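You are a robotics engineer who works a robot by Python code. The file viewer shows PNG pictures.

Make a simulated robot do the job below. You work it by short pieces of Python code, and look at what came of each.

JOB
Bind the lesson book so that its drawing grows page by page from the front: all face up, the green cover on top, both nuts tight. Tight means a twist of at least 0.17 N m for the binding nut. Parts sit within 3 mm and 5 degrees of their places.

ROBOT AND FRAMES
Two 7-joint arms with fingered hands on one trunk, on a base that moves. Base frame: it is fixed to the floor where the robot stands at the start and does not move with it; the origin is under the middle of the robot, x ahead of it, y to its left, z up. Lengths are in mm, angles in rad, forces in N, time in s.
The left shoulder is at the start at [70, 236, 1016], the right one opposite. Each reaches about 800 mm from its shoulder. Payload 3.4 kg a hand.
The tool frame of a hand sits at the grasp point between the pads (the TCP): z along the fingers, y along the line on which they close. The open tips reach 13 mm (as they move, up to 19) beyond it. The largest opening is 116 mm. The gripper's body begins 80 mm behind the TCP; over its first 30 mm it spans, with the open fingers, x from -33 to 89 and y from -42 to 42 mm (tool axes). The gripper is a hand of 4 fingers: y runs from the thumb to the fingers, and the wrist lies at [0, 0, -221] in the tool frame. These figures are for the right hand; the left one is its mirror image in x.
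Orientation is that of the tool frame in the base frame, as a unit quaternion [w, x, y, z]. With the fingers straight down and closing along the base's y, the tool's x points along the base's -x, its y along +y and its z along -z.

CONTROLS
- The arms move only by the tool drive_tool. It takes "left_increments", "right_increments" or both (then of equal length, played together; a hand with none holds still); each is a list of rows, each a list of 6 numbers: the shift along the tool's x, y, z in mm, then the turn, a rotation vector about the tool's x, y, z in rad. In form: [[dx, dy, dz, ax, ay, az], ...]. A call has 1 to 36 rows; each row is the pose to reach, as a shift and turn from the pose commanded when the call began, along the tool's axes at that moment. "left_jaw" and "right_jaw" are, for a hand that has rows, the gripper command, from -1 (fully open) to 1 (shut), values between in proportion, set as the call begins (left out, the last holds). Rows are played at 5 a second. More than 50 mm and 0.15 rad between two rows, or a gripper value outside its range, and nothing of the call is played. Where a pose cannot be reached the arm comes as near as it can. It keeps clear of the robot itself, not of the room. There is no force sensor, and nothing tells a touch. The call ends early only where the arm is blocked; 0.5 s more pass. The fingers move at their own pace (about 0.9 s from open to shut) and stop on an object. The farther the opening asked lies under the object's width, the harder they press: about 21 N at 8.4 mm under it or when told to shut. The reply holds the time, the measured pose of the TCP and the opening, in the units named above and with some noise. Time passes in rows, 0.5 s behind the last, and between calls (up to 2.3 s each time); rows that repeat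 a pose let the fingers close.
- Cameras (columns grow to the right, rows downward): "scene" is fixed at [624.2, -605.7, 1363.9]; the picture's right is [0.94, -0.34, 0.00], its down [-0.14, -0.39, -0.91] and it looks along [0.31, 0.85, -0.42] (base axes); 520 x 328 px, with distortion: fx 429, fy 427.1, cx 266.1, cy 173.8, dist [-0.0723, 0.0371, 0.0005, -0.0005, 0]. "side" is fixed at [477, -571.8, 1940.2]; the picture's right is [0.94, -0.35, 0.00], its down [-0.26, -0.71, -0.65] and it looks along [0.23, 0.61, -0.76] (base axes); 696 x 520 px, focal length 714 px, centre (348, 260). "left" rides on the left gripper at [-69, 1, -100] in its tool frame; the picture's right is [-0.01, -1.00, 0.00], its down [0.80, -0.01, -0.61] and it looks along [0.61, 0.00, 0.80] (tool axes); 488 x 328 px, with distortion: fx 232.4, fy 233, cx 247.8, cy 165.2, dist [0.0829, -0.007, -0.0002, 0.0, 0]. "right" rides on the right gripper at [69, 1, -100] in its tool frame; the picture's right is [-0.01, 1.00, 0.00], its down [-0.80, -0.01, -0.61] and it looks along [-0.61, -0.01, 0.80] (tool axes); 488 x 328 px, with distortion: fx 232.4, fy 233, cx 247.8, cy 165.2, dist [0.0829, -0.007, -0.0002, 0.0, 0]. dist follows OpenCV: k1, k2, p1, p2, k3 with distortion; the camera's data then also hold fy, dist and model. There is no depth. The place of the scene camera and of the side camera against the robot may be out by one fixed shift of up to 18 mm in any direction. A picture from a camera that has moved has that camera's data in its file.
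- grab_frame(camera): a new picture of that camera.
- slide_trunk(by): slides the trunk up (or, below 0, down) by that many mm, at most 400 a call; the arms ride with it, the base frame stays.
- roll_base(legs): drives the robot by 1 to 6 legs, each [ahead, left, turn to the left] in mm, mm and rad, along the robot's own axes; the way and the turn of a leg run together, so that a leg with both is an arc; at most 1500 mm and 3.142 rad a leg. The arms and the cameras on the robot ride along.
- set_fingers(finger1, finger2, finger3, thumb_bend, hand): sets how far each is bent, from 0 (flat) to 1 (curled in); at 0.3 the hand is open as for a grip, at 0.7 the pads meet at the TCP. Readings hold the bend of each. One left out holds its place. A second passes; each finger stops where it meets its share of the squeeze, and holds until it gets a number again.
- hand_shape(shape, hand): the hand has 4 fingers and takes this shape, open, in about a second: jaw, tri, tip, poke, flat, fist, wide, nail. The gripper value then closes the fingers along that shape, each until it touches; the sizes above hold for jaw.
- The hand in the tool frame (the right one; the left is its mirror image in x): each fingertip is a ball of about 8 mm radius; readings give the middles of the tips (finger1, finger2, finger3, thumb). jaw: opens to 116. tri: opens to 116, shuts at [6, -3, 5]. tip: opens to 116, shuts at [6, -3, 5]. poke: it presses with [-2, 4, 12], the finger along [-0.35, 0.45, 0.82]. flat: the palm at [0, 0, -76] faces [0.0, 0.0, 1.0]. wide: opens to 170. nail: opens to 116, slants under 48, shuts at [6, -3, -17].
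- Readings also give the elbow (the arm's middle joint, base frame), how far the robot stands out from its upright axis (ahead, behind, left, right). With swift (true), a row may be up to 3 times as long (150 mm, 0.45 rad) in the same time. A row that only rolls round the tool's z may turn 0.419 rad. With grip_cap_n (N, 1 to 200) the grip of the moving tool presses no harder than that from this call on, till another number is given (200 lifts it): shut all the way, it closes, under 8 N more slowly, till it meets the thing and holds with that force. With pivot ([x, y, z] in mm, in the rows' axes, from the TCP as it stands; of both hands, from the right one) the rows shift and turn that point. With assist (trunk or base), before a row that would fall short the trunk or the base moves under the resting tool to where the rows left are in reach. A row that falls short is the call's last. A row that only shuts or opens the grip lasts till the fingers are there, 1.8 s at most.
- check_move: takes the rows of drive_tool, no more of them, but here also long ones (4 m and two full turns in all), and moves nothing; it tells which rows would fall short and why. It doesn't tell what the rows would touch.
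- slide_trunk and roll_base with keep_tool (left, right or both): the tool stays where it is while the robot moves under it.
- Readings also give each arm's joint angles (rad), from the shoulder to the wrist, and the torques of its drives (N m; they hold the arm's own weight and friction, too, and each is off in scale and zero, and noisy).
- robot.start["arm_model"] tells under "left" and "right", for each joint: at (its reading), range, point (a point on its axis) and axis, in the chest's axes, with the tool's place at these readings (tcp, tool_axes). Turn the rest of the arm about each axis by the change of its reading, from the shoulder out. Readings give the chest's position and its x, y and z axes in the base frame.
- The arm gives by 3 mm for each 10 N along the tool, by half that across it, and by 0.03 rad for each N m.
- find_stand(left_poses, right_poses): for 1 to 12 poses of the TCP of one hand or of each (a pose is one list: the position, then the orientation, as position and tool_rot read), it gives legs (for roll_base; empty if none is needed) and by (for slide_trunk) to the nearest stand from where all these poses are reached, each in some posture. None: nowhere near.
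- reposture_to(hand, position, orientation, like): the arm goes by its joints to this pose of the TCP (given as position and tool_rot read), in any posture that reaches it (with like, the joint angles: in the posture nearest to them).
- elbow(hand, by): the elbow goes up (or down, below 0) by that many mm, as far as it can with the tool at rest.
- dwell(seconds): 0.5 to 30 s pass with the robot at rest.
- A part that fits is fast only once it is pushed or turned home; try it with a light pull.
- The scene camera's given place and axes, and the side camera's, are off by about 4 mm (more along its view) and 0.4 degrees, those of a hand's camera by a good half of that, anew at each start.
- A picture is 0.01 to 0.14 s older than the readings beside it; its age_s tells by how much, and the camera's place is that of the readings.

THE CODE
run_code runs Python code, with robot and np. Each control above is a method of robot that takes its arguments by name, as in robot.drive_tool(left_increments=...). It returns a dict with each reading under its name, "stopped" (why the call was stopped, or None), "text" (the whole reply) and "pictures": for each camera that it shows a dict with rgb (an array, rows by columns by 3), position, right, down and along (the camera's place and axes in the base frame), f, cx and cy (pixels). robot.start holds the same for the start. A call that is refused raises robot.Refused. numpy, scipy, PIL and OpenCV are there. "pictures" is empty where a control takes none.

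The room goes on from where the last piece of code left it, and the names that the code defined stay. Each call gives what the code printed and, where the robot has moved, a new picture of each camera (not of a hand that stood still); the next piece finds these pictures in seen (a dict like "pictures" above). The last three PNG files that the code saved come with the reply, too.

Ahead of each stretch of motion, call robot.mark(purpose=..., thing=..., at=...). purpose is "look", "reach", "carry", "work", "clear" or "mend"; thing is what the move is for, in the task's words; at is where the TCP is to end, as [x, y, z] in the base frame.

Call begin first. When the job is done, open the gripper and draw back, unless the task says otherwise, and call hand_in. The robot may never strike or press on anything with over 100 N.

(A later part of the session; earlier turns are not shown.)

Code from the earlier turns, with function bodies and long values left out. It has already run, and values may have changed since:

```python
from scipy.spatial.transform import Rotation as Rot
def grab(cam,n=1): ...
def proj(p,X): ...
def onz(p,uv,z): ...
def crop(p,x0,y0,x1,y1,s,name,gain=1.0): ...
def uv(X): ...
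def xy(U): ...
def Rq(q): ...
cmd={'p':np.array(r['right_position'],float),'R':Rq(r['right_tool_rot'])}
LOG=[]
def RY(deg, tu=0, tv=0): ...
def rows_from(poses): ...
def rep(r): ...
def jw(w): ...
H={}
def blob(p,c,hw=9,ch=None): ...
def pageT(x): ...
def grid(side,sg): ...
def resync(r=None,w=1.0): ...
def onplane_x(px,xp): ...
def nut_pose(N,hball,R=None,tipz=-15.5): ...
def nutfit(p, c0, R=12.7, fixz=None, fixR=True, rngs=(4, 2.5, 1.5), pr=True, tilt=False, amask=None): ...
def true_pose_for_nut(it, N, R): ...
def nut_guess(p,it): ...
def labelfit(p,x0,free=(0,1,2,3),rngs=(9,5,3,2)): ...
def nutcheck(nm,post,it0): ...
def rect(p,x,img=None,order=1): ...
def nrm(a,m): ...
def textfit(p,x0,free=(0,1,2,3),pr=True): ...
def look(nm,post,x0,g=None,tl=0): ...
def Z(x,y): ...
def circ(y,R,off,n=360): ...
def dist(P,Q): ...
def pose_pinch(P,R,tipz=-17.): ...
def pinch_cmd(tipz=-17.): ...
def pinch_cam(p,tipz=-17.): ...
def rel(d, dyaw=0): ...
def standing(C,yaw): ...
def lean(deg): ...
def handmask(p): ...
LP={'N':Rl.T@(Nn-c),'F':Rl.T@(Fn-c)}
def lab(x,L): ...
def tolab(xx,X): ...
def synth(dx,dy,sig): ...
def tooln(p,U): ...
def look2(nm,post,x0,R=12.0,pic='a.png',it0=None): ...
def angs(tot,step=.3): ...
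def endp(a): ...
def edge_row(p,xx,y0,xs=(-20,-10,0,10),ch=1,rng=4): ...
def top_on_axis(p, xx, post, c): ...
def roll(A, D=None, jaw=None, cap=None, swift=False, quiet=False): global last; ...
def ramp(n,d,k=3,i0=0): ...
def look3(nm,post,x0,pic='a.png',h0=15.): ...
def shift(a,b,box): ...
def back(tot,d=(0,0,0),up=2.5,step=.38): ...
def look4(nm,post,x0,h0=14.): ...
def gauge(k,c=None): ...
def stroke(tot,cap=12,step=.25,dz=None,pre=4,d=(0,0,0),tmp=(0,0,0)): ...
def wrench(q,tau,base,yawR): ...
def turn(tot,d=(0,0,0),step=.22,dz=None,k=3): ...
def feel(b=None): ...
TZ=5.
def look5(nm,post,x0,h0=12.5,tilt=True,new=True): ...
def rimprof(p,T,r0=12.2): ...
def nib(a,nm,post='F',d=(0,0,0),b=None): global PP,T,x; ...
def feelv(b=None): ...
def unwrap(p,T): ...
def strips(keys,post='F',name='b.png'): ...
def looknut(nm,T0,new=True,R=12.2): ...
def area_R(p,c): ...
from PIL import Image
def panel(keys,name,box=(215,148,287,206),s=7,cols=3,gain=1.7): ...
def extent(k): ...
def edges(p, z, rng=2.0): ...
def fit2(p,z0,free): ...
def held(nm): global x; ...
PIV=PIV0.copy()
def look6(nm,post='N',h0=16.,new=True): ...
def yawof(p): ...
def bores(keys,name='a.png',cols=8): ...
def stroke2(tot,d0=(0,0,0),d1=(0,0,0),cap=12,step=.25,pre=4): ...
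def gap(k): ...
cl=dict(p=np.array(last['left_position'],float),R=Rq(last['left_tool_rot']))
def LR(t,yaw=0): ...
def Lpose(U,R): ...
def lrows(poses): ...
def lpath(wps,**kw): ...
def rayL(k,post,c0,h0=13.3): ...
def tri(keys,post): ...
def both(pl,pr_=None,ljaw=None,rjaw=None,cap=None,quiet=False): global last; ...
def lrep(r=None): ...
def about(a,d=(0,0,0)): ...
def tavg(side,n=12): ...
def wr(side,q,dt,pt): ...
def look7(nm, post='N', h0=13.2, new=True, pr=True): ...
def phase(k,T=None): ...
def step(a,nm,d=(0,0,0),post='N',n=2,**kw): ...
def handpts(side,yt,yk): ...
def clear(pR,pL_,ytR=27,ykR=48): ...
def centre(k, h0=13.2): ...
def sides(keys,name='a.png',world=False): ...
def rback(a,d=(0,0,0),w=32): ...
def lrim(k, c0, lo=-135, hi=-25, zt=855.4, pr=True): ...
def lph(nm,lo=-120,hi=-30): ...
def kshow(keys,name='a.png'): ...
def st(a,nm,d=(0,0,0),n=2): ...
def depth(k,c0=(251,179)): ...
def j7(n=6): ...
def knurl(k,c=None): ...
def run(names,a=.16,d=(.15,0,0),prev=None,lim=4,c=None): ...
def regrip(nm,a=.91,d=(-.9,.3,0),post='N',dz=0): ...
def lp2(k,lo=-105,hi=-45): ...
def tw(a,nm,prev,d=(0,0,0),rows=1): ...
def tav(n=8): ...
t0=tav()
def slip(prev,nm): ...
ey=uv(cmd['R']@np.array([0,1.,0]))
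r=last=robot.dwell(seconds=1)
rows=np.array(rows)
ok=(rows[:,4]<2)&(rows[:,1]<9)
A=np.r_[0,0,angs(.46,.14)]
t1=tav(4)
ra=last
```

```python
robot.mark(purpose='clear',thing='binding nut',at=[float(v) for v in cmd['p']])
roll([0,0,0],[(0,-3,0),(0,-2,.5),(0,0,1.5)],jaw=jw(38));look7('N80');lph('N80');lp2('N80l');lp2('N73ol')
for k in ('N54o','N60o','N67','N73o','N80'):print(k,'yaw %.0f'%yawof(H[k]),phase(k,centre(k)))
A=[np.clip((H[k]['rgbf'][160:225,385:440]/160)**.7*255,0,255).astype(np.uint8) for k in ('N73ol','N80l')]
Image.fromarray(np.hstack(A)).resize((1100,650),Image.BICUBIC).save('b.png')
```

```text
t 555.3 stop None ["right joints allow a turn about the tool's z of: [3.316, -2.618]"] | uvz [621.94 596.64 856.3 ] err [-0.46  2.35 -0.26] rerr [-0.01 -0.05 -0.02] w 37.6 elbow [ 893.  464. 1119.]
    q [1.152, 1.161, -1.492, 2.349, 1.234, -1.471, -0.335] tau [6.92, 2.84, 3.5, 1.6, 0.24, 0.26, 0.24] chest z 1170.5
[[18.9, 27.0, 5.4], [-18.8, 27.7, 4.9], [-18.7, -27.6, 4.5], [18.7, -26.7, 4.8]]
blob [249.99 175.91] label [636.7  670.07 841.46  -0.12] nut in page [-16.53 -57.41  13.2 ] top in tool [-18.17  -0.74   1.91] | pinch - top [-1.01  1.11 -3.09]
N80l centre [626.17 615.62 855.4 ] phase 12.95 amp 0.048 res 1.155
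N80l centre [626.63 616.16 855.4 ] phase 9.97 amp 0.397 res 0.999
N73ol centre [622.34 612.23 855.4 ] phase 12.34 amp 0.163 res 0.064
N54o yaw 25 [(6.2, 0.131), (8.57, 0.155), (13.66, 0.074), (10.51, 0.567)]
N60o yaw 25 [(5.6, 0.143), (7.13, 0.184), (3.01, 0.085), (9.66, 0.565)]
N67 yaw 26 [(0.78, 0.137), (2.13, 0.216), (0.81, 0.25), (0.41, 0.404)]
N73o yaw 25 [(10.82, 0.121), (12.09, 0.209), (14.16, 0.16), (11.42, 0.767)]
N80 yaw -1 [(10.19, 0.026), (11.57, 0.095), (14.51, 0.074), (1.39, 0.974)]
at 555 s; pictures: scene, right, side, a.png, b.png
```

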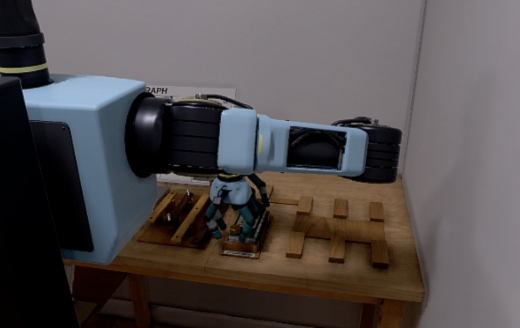

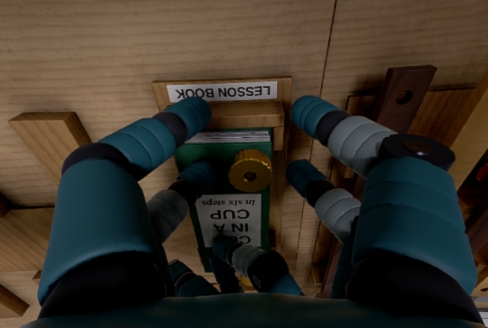

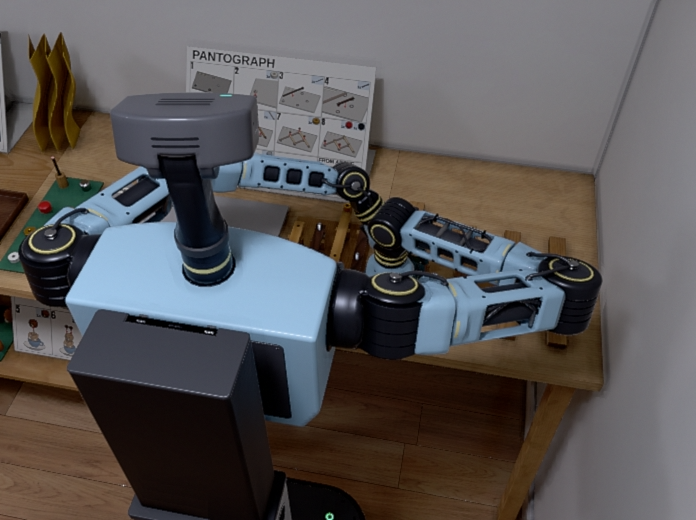

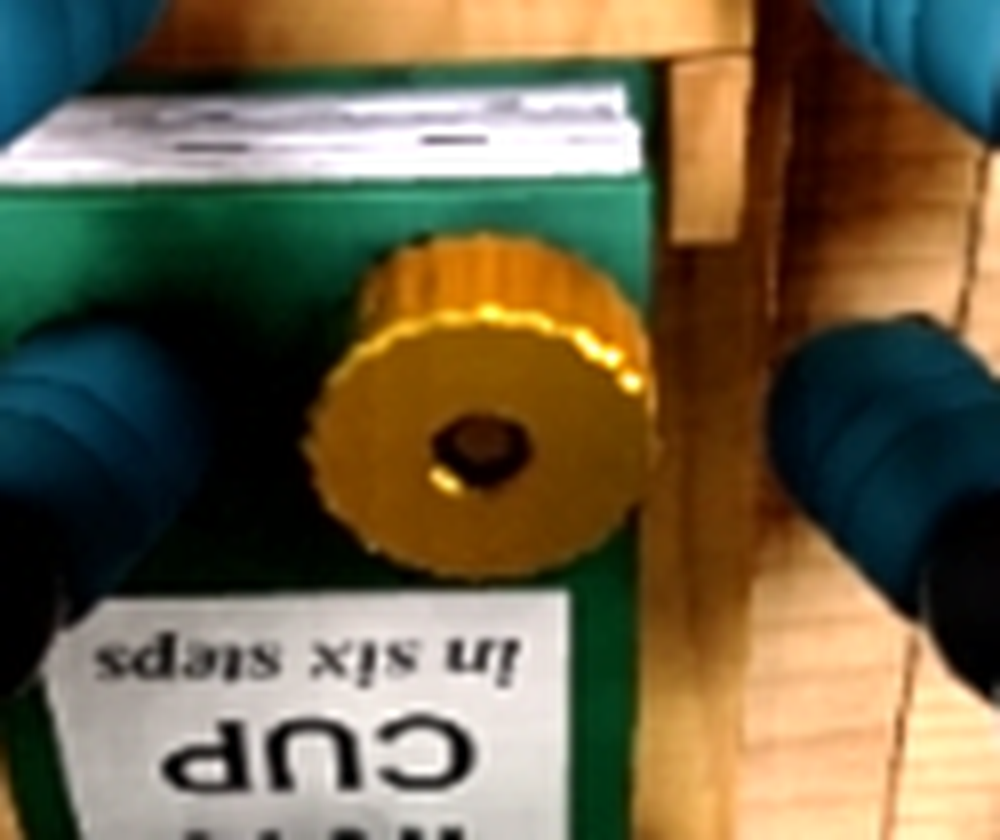

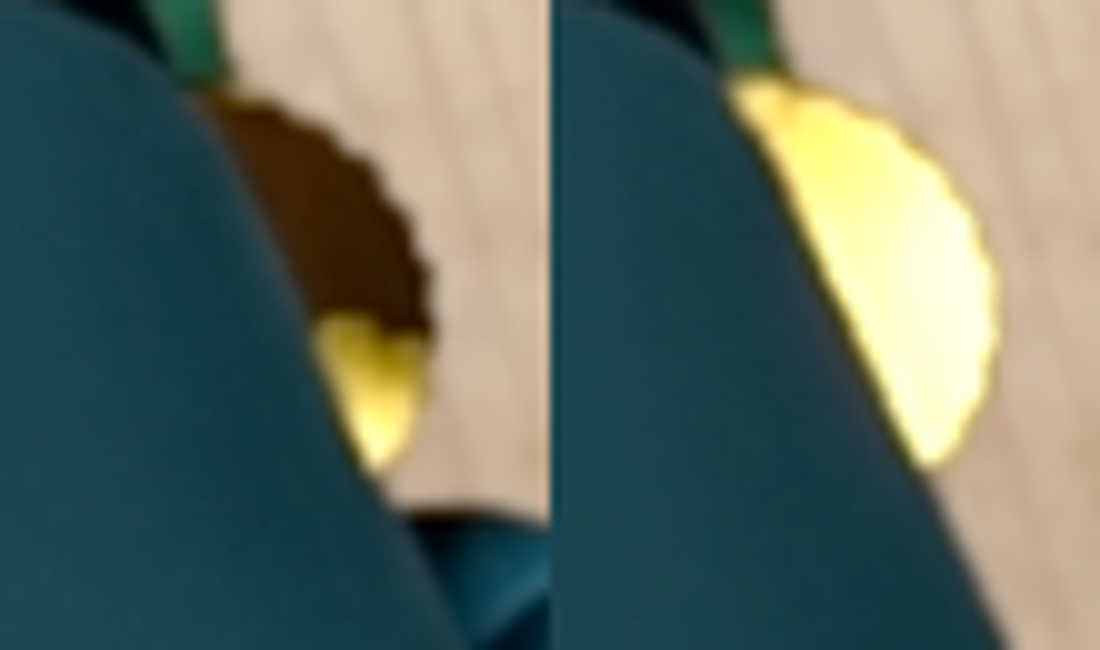

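```python
c0=uv(cmd['p']+cmd['R']@PIV);y0=np.degrees(Rot.from_matrix(cmd['R']@RY(0).T).as_rotvec()[2]);print(c0,y0)
def RP(U,yaw):
    R=Rot.from_euler('z',np.radians(yaw-y0)).as_matrix()@cmd['R'];return xy(U)-R@PIV,R
def ss(t): t=np.clip(t,0,1);return t*t*(3-2*t)
def key(t,K):
    from scipy.interpolate import PchipInterpolator
    K=np.array(K,float);return PchipInterpolator(K[:,0],K[:,1:])(np.clip(t,K[0,0],K[-1,0]))
n=22;tt=np.arange(1,n+1)
Fc=np.array([621.5,726.8,c0[2]])
Rk=key(tt,[[0,*c0,y0],[3,c0[0],c0[1],c0[2]+32,y0],[5,c0[0]+3,c0[1]+8,c0[2]+38,y0-22],[13,Fc[0]+4,Fc[1]-10,c0[2]+38,-148],[15,Fc[0],Fc[1],c0[2]+34,-155],[19,Fc[0],Fc[1],c0[2]+16,-155],[22,Fc[0],Fc[1],c0[2]+16,-155]])
Lk=key(tt,[[0,646,696,845,-12],[2,640,696,880,-12],[7,455,680,955,-3],[11,440,650,955,5],[18,610,634,900,12],[22,646,636,868,12]])
PR=[RP(r[:3],r[3]) for r in Rk];PL=[Lpose(l[:3],LR(40,l[3])) for l in Lk]
print([clear(a,b)[0] for a,b in zip(PR,PL)])
print('steps',np.linalg.norm(np.diff(Lk[:,:3],axis=0),axis=1).max(),np.radians(abs(np.diff(Rk[:,3])).max()))
print(robot.check_move(left_increments=lrows(PL),right_increments=rows_from(PR))['text'][:600])
T2=PR+[RP(Fc-[0,0,1.5],yy) for yy in (-155,-170,-185,-200,-207)]
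print(robot.check_move(right_increments=rows_from(T2))['text'][:900])
for yy in (-140,-155,-180,-200,-210):print(yy,clear(RP(Fc-[0,0,1.5],yy),Lpose([646,637,850.5],LR(40,12))))
```

```text
[622.24 613.59 856.62] -1.0089522973875096
[np.float64(28.1), np.float64(27.8), np.float64(24.2), np.float64(15.2), np.float64(35.7), np.float64(64.6), np.float64(71.4), np.float64(37.3), np.float64(33.2), np.float64(52.4), np.float64(87.3), np.float64(89.5), np.float64(82.1), np.float64(60.6), np.float64(44.3), np.float64(26.7), np.float64(16.2), np.float64(19.2), np.float64(22.4), np.float64(24.2), np.float64(25.3), np.float64(25.2)]
steps 55.22640290410749 0.33678464463221125
every row is in reach
left fingertips at the last pose, as now bent (base frame): [[916.0, 196.0, 893.0], [889.0, 206.0, 868.0], [882.0, 187.0, 868.0], [909.0, 177.0, 892.0]]
right fingertips at the last pose, as now bent (base frame): [[942.0, 322.0, 867.0], [938.0, 284.0, 867.0], [883.0, 291.0, 867.0], [889.0, 329.0, 867.0]]
right hand would fall short: row 10, 11, 12, 13, 14, 15, 16, 17, 18, 19, 20, 21, 22, 23, 24, 25, 26, 27 (row 10: the arm would meet the other arm; short by 23.0 mm and 0.349 rad; another posture of the arm reaches the last pose; with assist the robot looks for a place from which the rows are in reach)
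right fingertips at the last pose, as now bent (base frame): [[958.0, 284.0, 849.0], [925.0, 265.0, 850.0], [897.0, 312.0, 849.0], [930.0, 331.0, 849.0]]
-140 (np.float64(14.2), array([-19., -48., -39.]), array([ 19.,  34., -58.]))
-155 (np.float64(24.3), array([-25., -37., -98.]), array([-15.,  37., -98.]))
-180 (np.float64(35.6), array([-25.,  -5., -98.]), array([-25.,  37., -88.]))
-200 (np.float64(22.5), array([-19.,  44., -52.]), array([-19.,  35., -39.]))
-210 (np.float64(15.0), array([-19.,  44., -52.]), array([-19.,  35., -39.]))
at 555 s; pictures: scene, side
```

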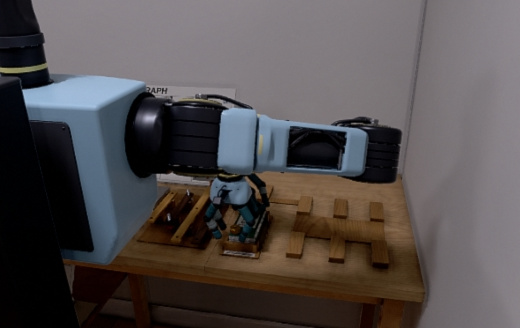

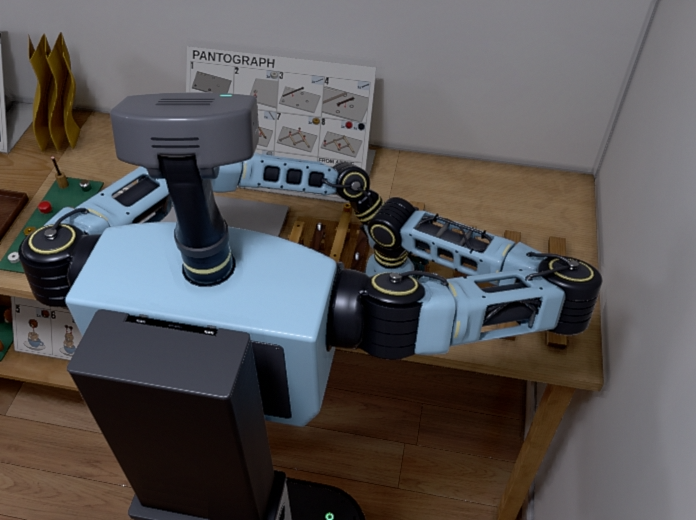

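```python
n=23;tt=np.arange(1,n+1)
Rk=key(tt,[[0,*c0,y0],[3,c0[0],c0[1],c0[2]+30,y0],[4,c0[0],c0[1],c0[2]+36,y0-3],[6,c0[0]+4,c0[1]+8,c0[2]+38,y0-24],[14,Fc[0]+4,Fc[1]-8,c0[2]+38,-148],[16,Fc[0],Fc[1],c0[2]+34,-153],[20,Fc[0],Fc[1],c0[2]+16,-153],[23,Fc[0],Fc[1],c0[2]+16,-153]])
Lk=key(tt,[[0,646,696,845,-12],[2,640,696,880,-12],[7,455,680,955,-3],[12,440,650,955,5],[19,610,634,900,12],[23,646,637,868,12]])
PR=[RP(r[:3],r[3]) for r in Rk];PL=[Lpose(l[:3],LR(40,l[3])) for l in Lk]
print([float(clear(a,b)[0]) for a,b in zip(PR,PL)])
ex=[RP(Fc-[0,0,1.5],yy) for yy in (-153,-170,-185,-200,-207)]
tx=robot.check_move(left_increments=lrows(PL+[Lpose([646,637,845],LR(40,12))]*5),right_increments=rows_from(PR+ex))['text'];print(tx[:500])
if tx.startswith('every row') or 'row 27' in tx[:60] or 'row 28' in tx[:60] and 'row 23' not in tx[:80]:
    robot.mark(purpose='reach',thing='binding nut',at=[float(v) for v in PR[-1][0]])
    last=robot.drive_tool(left_increments=lrows(PL),right_increments=rows_from(PR),swift=True)
    cl['p'],cl['R']=PL[-1][0].copy(),PL[-1][1].copy();cmd['p'],cmd['R']=PR[-1][0].copy(),PR[-1][1].copy();rep(last);lrep()
```

```text
[28.3, 27.7, 23.7, 19.1, 44.5, 72.9, 81.4, 70.8, 36.2, 35.0, 58.1, 88.7, 91.5, 82.8, 60.6, 43.3, 26.3, 15.2, 17.9, 20.7, 22.7, 23.4, 23.0]
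right hand would fall short: row 26, 27, 28 (row 26: joint 7 at its end (1 is at the shoulder); short by 0.0 mm and 0.716 rad; another posture of the arm reaches the last pose; with assist the robot looks for a place from which the rows are in reach)
left fingertips at the last pose, as now bent (base frame): [[916.0, 197.0, 870.0], [889.0, 207.0, 845.0], [883.0, 188.0, 845.0], [910.0, 178.0, 869.0]]
right fingertips at the last pose, as now bent (base frame): [[958.0, 284.0, 849.0], [925.0, 265
at 555 s; pictures: scene, side
```

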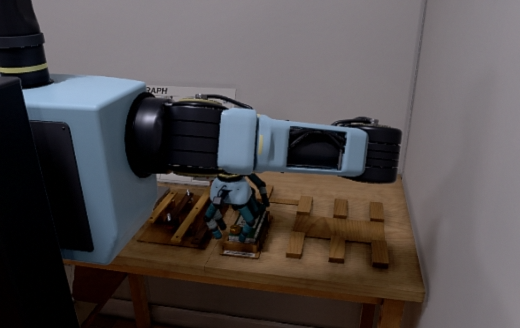

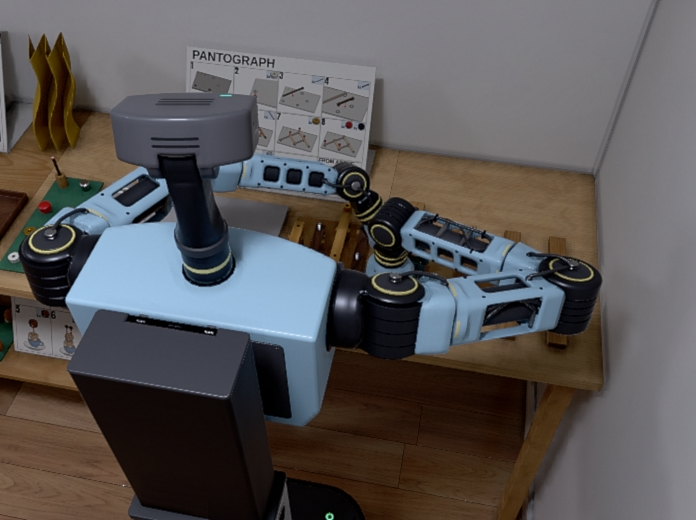

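```python
YS=-134
Rk=key(tt,[[0,*c0,y0],[3,c0[0],c0[1],c0[2]+30,y0],[4,c0[0],c0[1],c0[2]+36,y0-3],[6,c0[0]+4,c0[1]+8,c0[2]+38,y0-22],[14,Fc[0]+4,Fc[1]-8,c0[2]+38,YS+4],[16,Fc[0],Fc[1],c0[2]+32,YS],[20,Fc[0],Fc[1],c0[2]+14,YS],[23,Fc[0],Fc[1],c0[2]+14,YS]])
Lk=key(tt,[[0,646,696,845,-12],[2,640,696,880,-12],[7,455,680,955,-3],[12,440,645,955,6],[19,606,624,900,16],[23,646,634,868,16]])
PR=[RP(r[:3],r[3]) for r in Rk];PL=[Lpose(l[:3],LR(40,l[3])) for l in Lk]
cs=[float(clear(a,b)[0]) for a,b in zip(PR,PL)];print(cs)
print([(yy,float(clear(RP(Fc-[0,0,1.5],yy),Lpose([646,635,850.5],LR(40,16)))[0])) for yy in (-128,-134,-150,-168)])
B=handpts('left',10,38);pp,RR=Lpose([646,635,850.5],LR(40,16));b=uv(pp+B[:,:3]@RR.T)
dr=np.maximum(np.hypot(b[:,0]-620.3,b[:,1]-612)-12.2,0);dzz=np.maximum(b[:,2]-855.4,0);print('left to nut 2',(np.hypot(dr,dzz)-B[:,3]).min())
ex=[RP(Fc-[0,0,1.5],yy) for yy in (YS,-150,-166)]
tx=robot.check_move(left_increments=lrows(PL+[Lpose([646,635,845],LR(40,16))]*3),right_increments=rows_from(PR+ex))['text'];print(tx[:200])
if tx.startswith('every row') and min(cs)>7:
    robot.mark(purpose='reach',thing='binding nut',at=[float(v) for v in PR[-1][0]])
    last=robot.drive_tool(left_increments=lrows(PL),right_increments=rows_from(PR),swift=True)
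    cl['p'],cl['R']=PL[-1][0].copy(),PL[-1][1].copy();cmd['p'],cmd['R']=PR[-1][0].copy(),PR[-1][1].copy();rep(last);lrep()
```

```text
[28.3, 27.7, 23.7, 19.2, 45.0, 73.0, 83.4, 76.2, 44.2, 36.3, 44.5, 75.3, 87.9, 78.5, 66.4, 45.6, 33.1, 21.5, 17.1, 18.8, 16.6, 15.5, 14.3]
[(-128, 8.9), (-134, 13.4), (-150, 25.6), (-168, 36.6)]
left to nut 2 1.708209117779747
every row is in reach
left fingertips at the last pose, as now bent (base frame): [[915.0, 198.0, 870.0], [888.0, 205.0, 845.0], [882.0, 186.0, 845.0], [910.0, 178.0, 869.0]]
right fingertips at the l
t 561.1 stop None ["left joints allow a turn about the tool's z of: [1.047, -4.538]", "right joints allow a turn about the tool's z of: [1.222, -4.712]"] | uvz [606.5  739.46 869.5 ] err [-0.76 -0.39 -1.06] rerr [-0.32 -0.01 -0.03] w 37.1 elbow [ 832.  535. 1104.]
    q [1.218, 0.812, -1.367, 1.752, 1.325, -1.564, 1.703] tau [11.45, 1.33, 5.03, 1.36, 0.21, 0.25, 0.24] chest z 1169.1
LEFT tcp [657.25 637.69 885.1 ] err [-0.27  0.38  1.82] rerr [0.08 0.26 0.04] low tips [643.32 644.55 868.92] [648.49 625.54 868.9 ] elbow [ 258.  587. 1213.] 
    q [1.785, -0.199, -2.098, 1.593, -1.944, 0.414, -0.724] tau [10.41, 2.07, 6.18, -1.5, -0.2, -0.38, 0.01] [[-18.2, 10.0, 3.8], [19.2, 10.4, 5.1], [19.4, -9.3, 4.9], [-19.6, -9.3, 5.5]]
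at 561 s; pictures: scene, right, left, side
```

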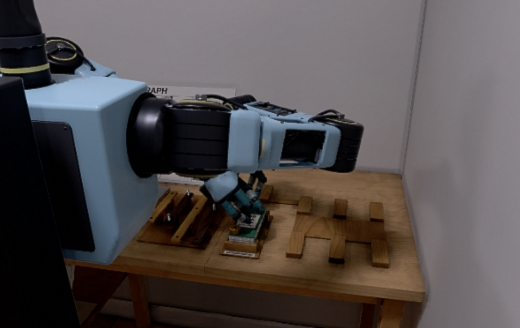

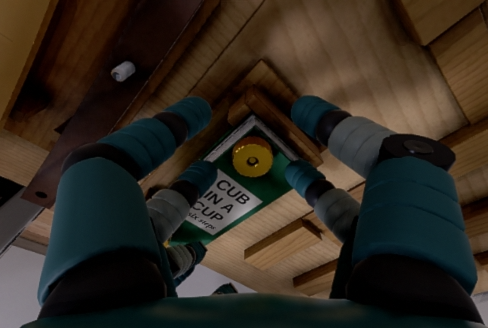

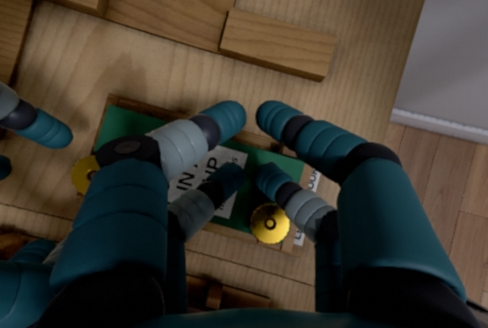

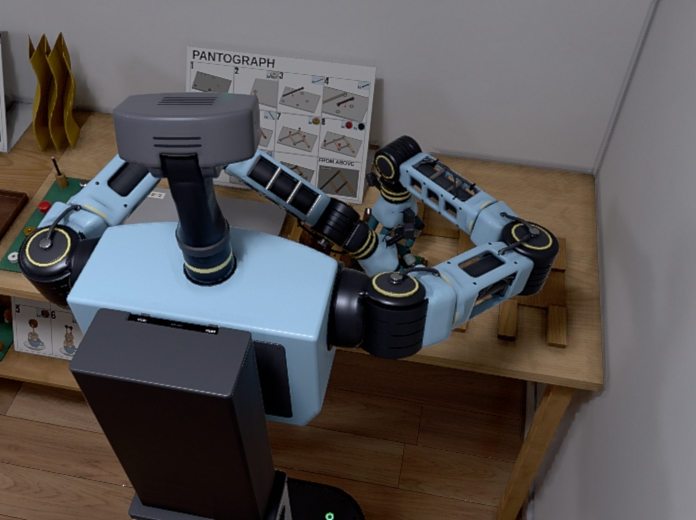

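```python
LP['F'][:2]=[-16.9,57.3]
p=H['P0']=grab('right',12);xx,PP=textfit(p,[636.5,669,842,0,0,0]);print(PP)
c=blob(p,(252,161),8,ch=1)[0];T=uv(onz(p,c[None],xx[2]+13.1)[0]);c_,Rl=pageT(xx);print(c,T,Rl.T@(xy(T)-c_),'pinch - top',nut_guess(p,[-19.25,.3,TZ])-T,top_on_axis(p,xx,'F',T))
crop(p,170,100,330,260,6,'a.png',2.0)
pL=H['P0l']=grab('left',8);cN2=blob(pL,(270,222),6,ch=1)[0];print('nut 2 by left cam',uv(onz(pL,cN2[None],855.3)[0]));crop(pL,200,150,330,270,7,'b.png',1.8)
```

```text
text fit [636.58 672.72 842.29   0.16   0.     0.  ] res 0.072 seen 0.86
{'N': array([619.55, 615.41, 853.84]), 'F': array([619.52, 729.97, 853.84])}
[251.88 161.87] [618.85 730.47 855.39] [-17.56  57.8   13.1 ] pinch - top [ 0.76 -1.01 10.13] (np.float64(11.994132434384966), array([-0.06, -0.06]))
nut 2 by left cam [621.96 614.04 855.3 ]
at 561 s; pictures: a.png, b.png
```

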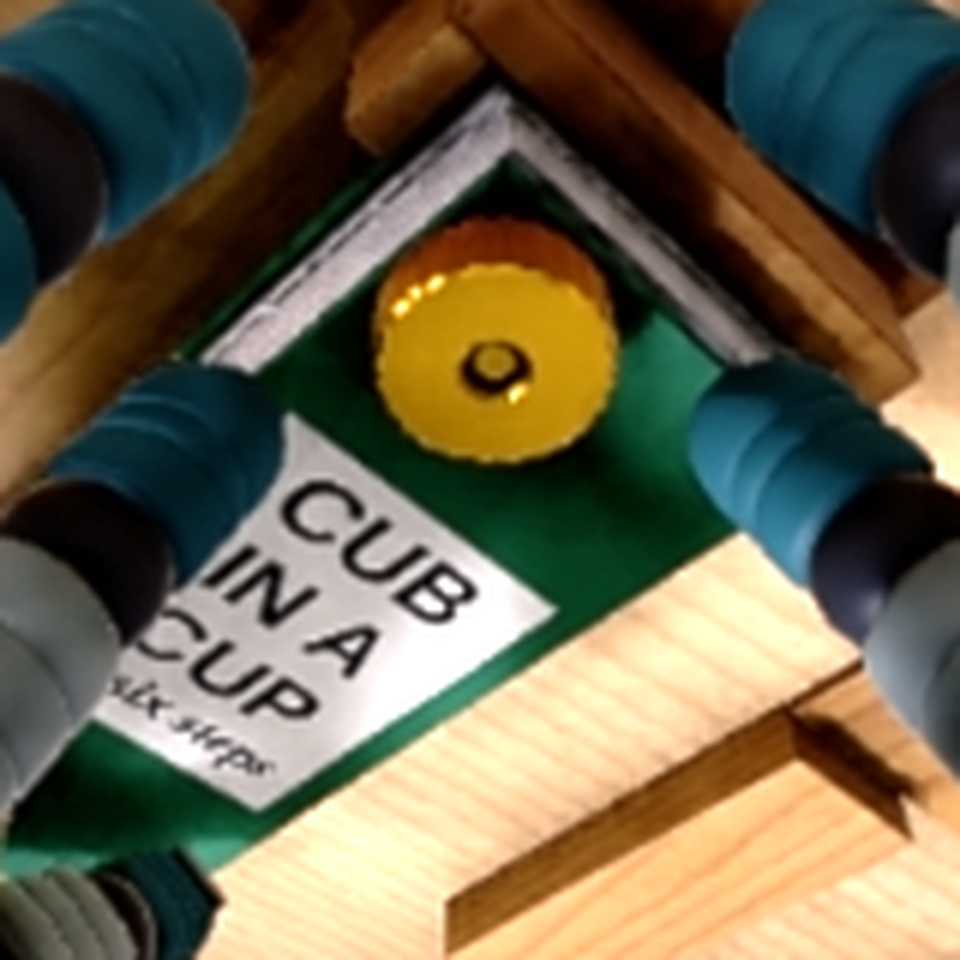

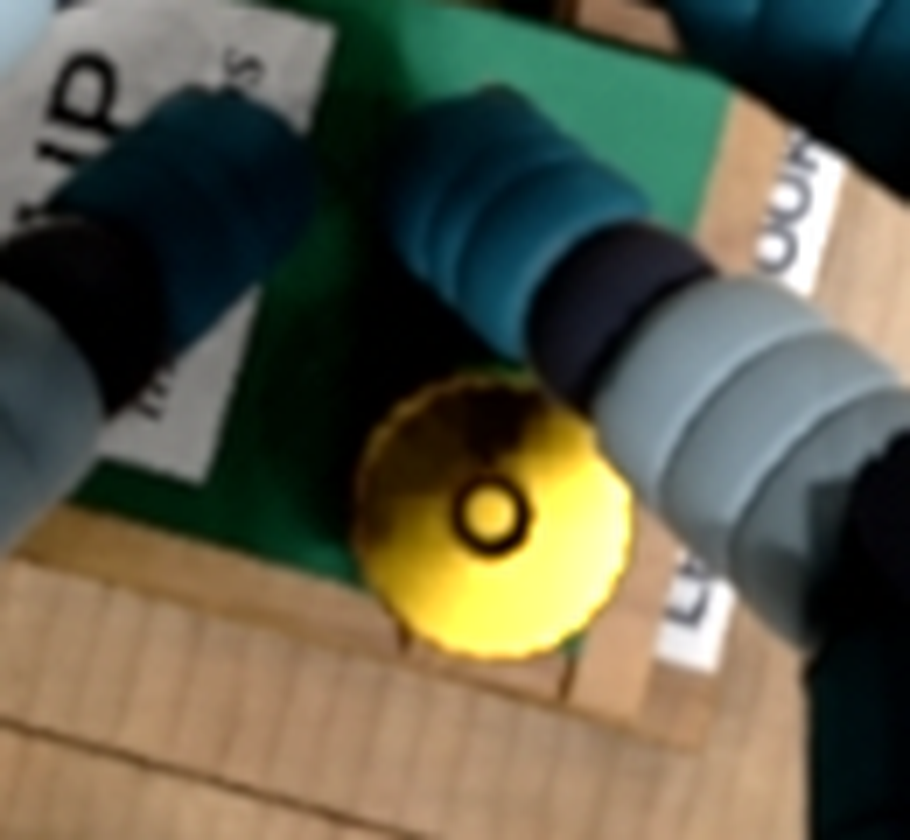

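```python
bL=np.array(last['left_joint torques']);RL=LR(40,16)
pl=[Lpose([646+2*min(1,i/2),634+5.5*min(1,i/2),z],RL) for i,z in zip(range(1,6),(863,856,850,846.5,844.5))]
pr_=[about(.2*f,np.array([-1.0,.8,-14.4])*f) for f in (.2,.5,.8,.95,1)]
print([float(clear(a,b)[0]) for a,b in zip(pr_,pl)])
robot.mark(purpose='reach',thing='binding nut',at=[float(v) for v in pr_[-1][0]])
both(pl,pr_,rjaw=jw(33))
print('left force',wr('left',last['left_joint angles'],np.array(last['left_joint torques'])-bL,[19,0,5]))
look7('P1','F',13.1);print(phase('P1',centre('P1')),depth('P1'));t0=tav(5);bR=t0.copy()
```

```text
[14.3, 15.2, 18.3, 19.9, 20.2]
t 562.6 stop None ["left joints allow a turn about the tool's z of: [1.047, -4.538]", "right joints allow a turn about the tool's z of: [1.047, -4.887]"] | uvz [607.11 743.02 856.  ] err [-2.04 -0.19 -0.17] rerr [-0.16  0.34  0.05] w 33.3 elbow [ 832.  538. 1095.]
    q [1.182, 0.805, -1.361, 1.721, 1.297, -1.534, 1.876] tau [10.68, 2.86, 4.93, 1.41, 0.29, 0.25, 0.22] chest z 1169.6
LEFT tcp [659.49 643.92 866.8 ] err [-0.03  1.12  7.02] rerr [0.17 0.06 0.05] low tips [644.91 650.29 851.86] [650.64 631.86 850.84] elbow [ 260.  590. 1186.] 
    q [1.686, -0.197, -2.087, 1.529, -1.976, 0.431, -0.787] tau [4.73, -0.52, -1.74, 0.95, 0.79, 1.44, -0.02] [[-18.2, 10.0, 3.8], [19.0, 10.1, 3.6], [19.3, -9.2, 4.6], [-19.6, -9.3, 5.5]]
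left force [ -0.96  -1.5  -19.4 ]
blob [253.19 178.3 ] label [638.03 673.12 841.57   0.1 ] nut in page [-17.53  57.66  13.1 ] top in tool [-18.71   1.07   0.42] | pinch - top [-0.34 -0.9  -4.58]
[(1.01, 0.013), (9.85, 0.098), (10.44, 0.13), (11.92, 0.246)] 4.1
tau [10.84  2.48  5.17  1.65  0.22  0.3   0.2 ] j7 [0.17 0.22 0.19 0.18 0.22]
at 565 s; pictures: scene, right, left, side, a.png
```

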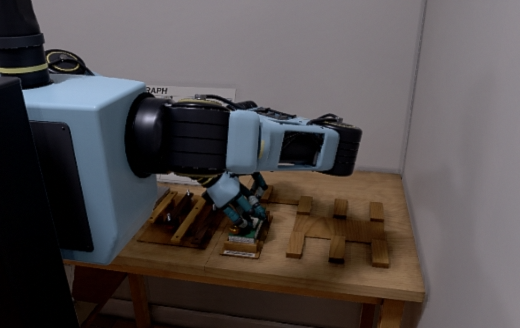

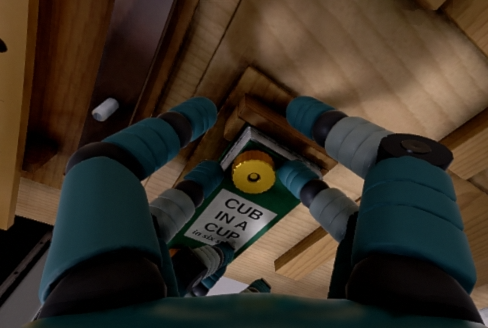

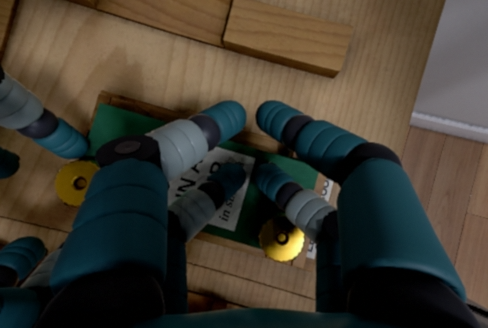

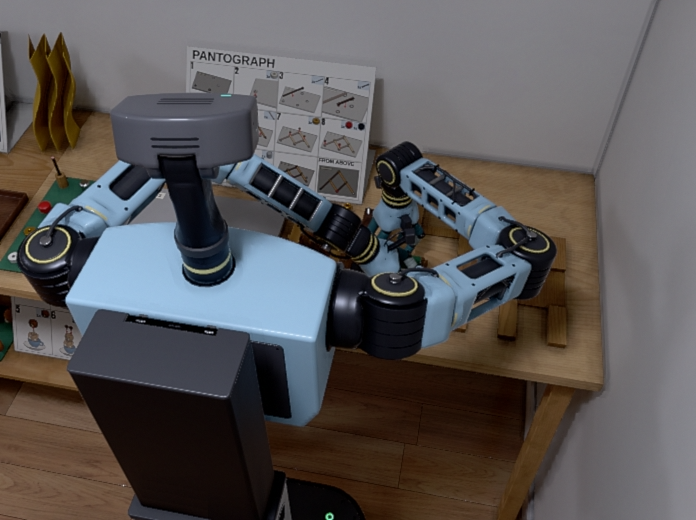

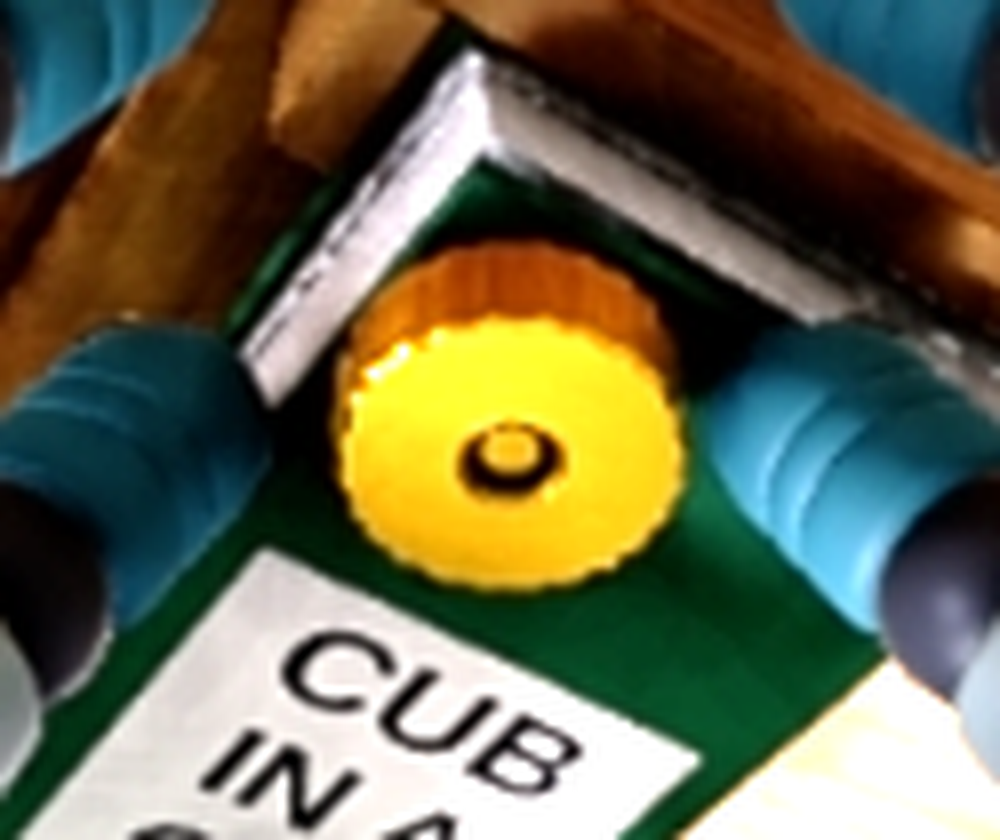

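```python
print(PIV, uv(cmd['p']), yawof(H['P1']))
```

```text
[-19.3   0.5   0. ] [609.15 743.21 856.17] -145.41037460087722
at 565 s; pictures: none, as the robot has not moved
```

```python
p=grab('right',8);H['P1b']=p
crop(p,170,100,335,245,6,'a.png',2.2)
l=grab('left',8);H['P1l']=l
crop(l,0,90,260,300,4,'b.png',1.6)
s=grab('side',4)
Image.fromarray(s['rgb']).resize((1392,1040),Image.BICUBIC).save('c.png')
print(blob(p,(252,179),10,ch=1))
```

```text
(array([253.14, 178.27]), np.float64(4.1194533383901))
at 565 s; pictures: a.png, b.png, c.png
```

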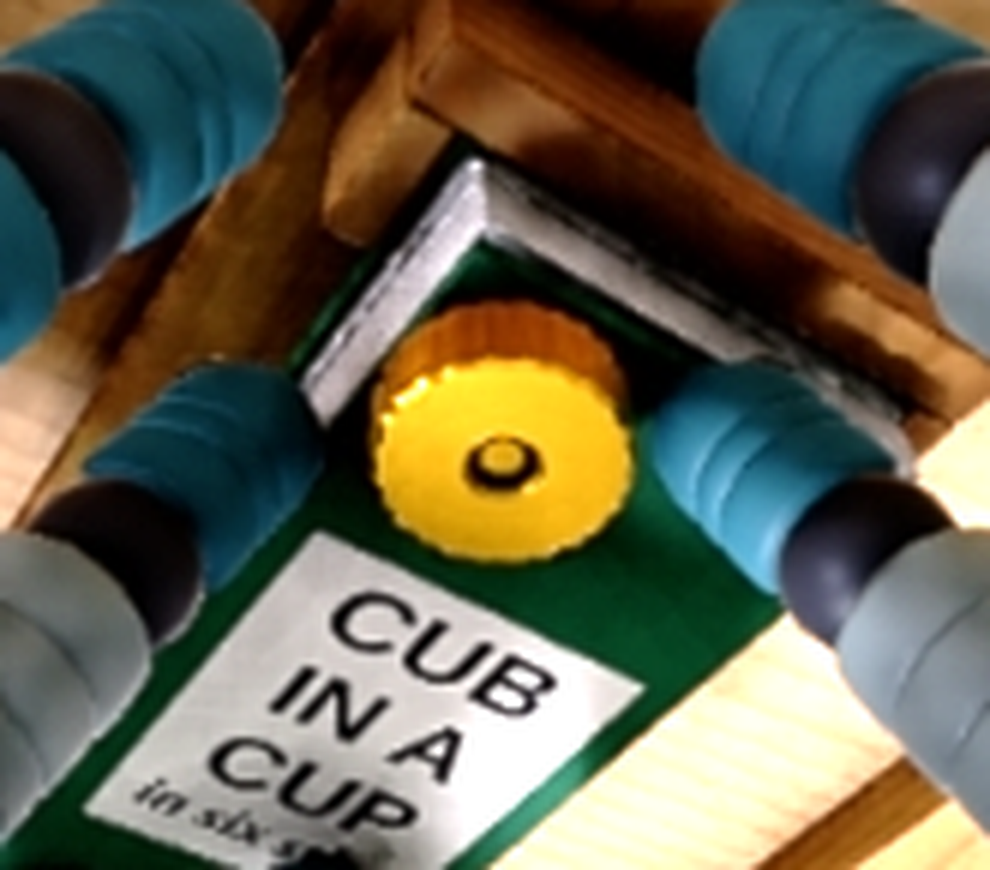

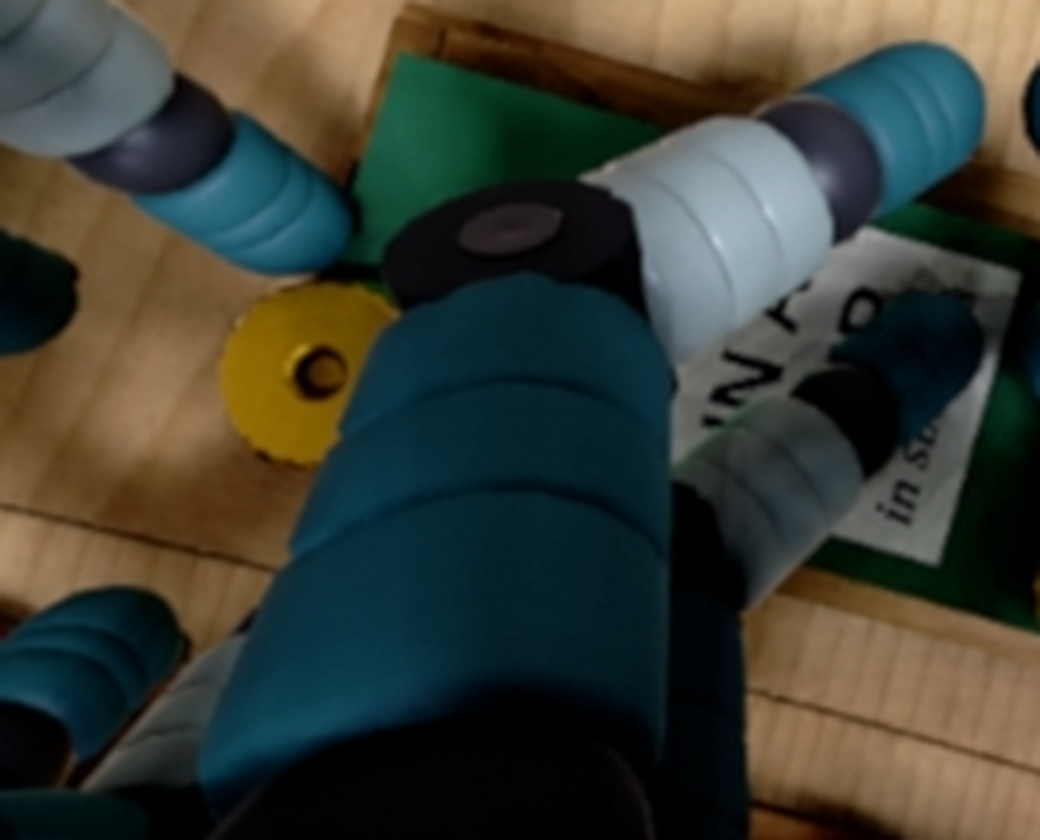

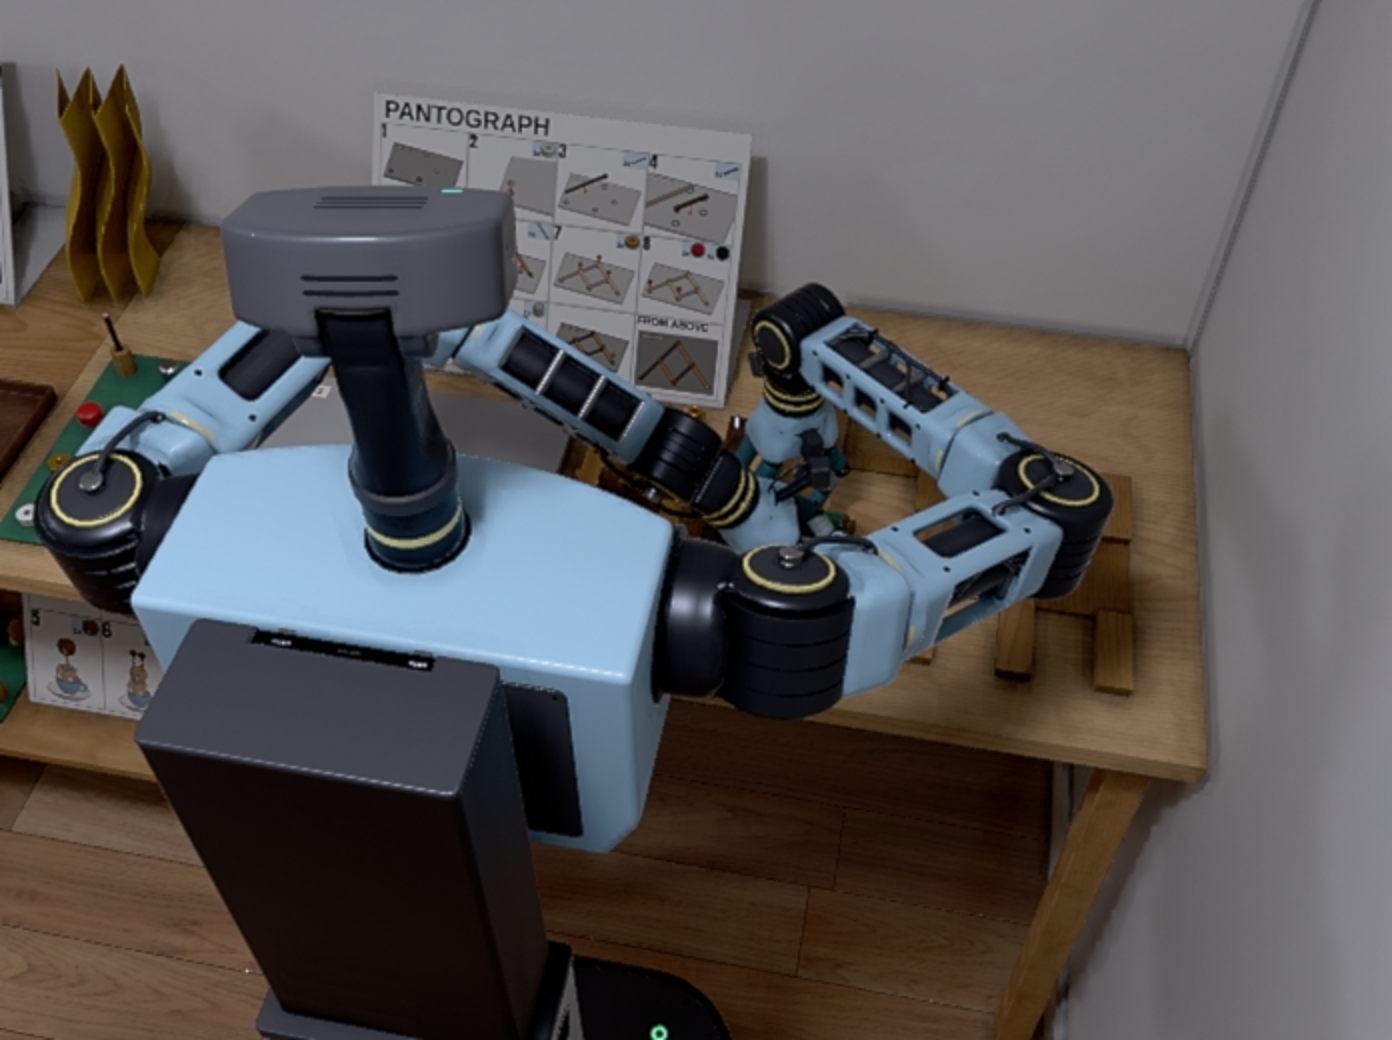

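```python
p=H['P1l'];T=uv(onz(p,np.array([[77.,183]]),855.4)[0]);print(T)
for a in range(-180,180,30):
    q=proj(p,xy((T+[12.2*np.cos(np.radians(a)),12.2*np.sin(np.radians(a)),0])[None]));print(a,q.round(1))
```

```text
[619.24 729.45 855.4 ]
-180 [[ 69.2 204.6]]
-150 [[ 81.6 204.7]]
-120 [[ 92.6 199. ]]
-90 [[ 99.3 189.1]]
-60 [[100.  177.7]]
-30 [[ 94.6 167.7]]
0 [[ 84.4 161.8]]
30 [[ 72.2 161.5]]
60 [[ 61.2 166.9]]
90 [[ 54.3 176.8]]
120 [[ 53.4 188.4]]
150 [[ 58.9 198.6]]
at 565 s; pictures: none, as the robot has not moved
```

```python
lrim('P1l',(77,183),60,195)
c=blob(H['P1b'],(252,179),10,ch=1)[0];e=uv(cmd['R']@np.array([-(c[1]-178.6)*.75,(c[0]-251.9)*.565,0]))*.8;e[2]=0;print('trim',e)
robot.mark(purpose='work',thing='binding nut',at=endp(0))
roll(np.zeros(8),ramp(8,e,1),jaw=1,cap=200);feel(bR);H['P2']=grab('right',12);H['P2l']=grab('left',8)
print(knurl('P2')[:2])
lrim('P2l',(77,183),60,195)
crop(H['P2'],190,120,315,225,8,'a.png',2.2);crop(H['P2l'],0,90,260,300,4,'b.png',1.6)
```

```text
P1l centre [619.2  728.71 855.4 ] phase 2.01 amp 0.139 res 0.375
trim [0.35 0.48 0.  ]
t 569.5 stop None ["right joints allow a turn about the tool's z of: [1.222, -4.887]"] | uvz [607.02 742.97 856.1 ] err [-2.47 -0.73 -0.07] rerr [-0.16  0.34  0.05] w 5.1 elbow [ 832.  538. 1095.]
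    q [1.182, 0.806, -1.361, 1.723, 1.297, -1.534, 1.878] tau [10.62, 2.65, 5.4, 1.01, -0.03, 0.36, 0.06] chest z 1169.4
[[19.6, 6.2, 4.0], [-19.4, 17.7, 4.1], [-19.1, -16.2, 4.5], [18.1, -2.5, 2.8]]
force, twist on nut [ 0.61  1.17 -0.8   0.11]
(array([253.  , 178.84]), [11.5, 0.004, 5.9, 0.005])
P2l centre [619.66 729.21 855.4 ] phase 1.26 amp 0.076 res 0.605
at 570 s; pictures: scene, right, side, a.png, b.png
```

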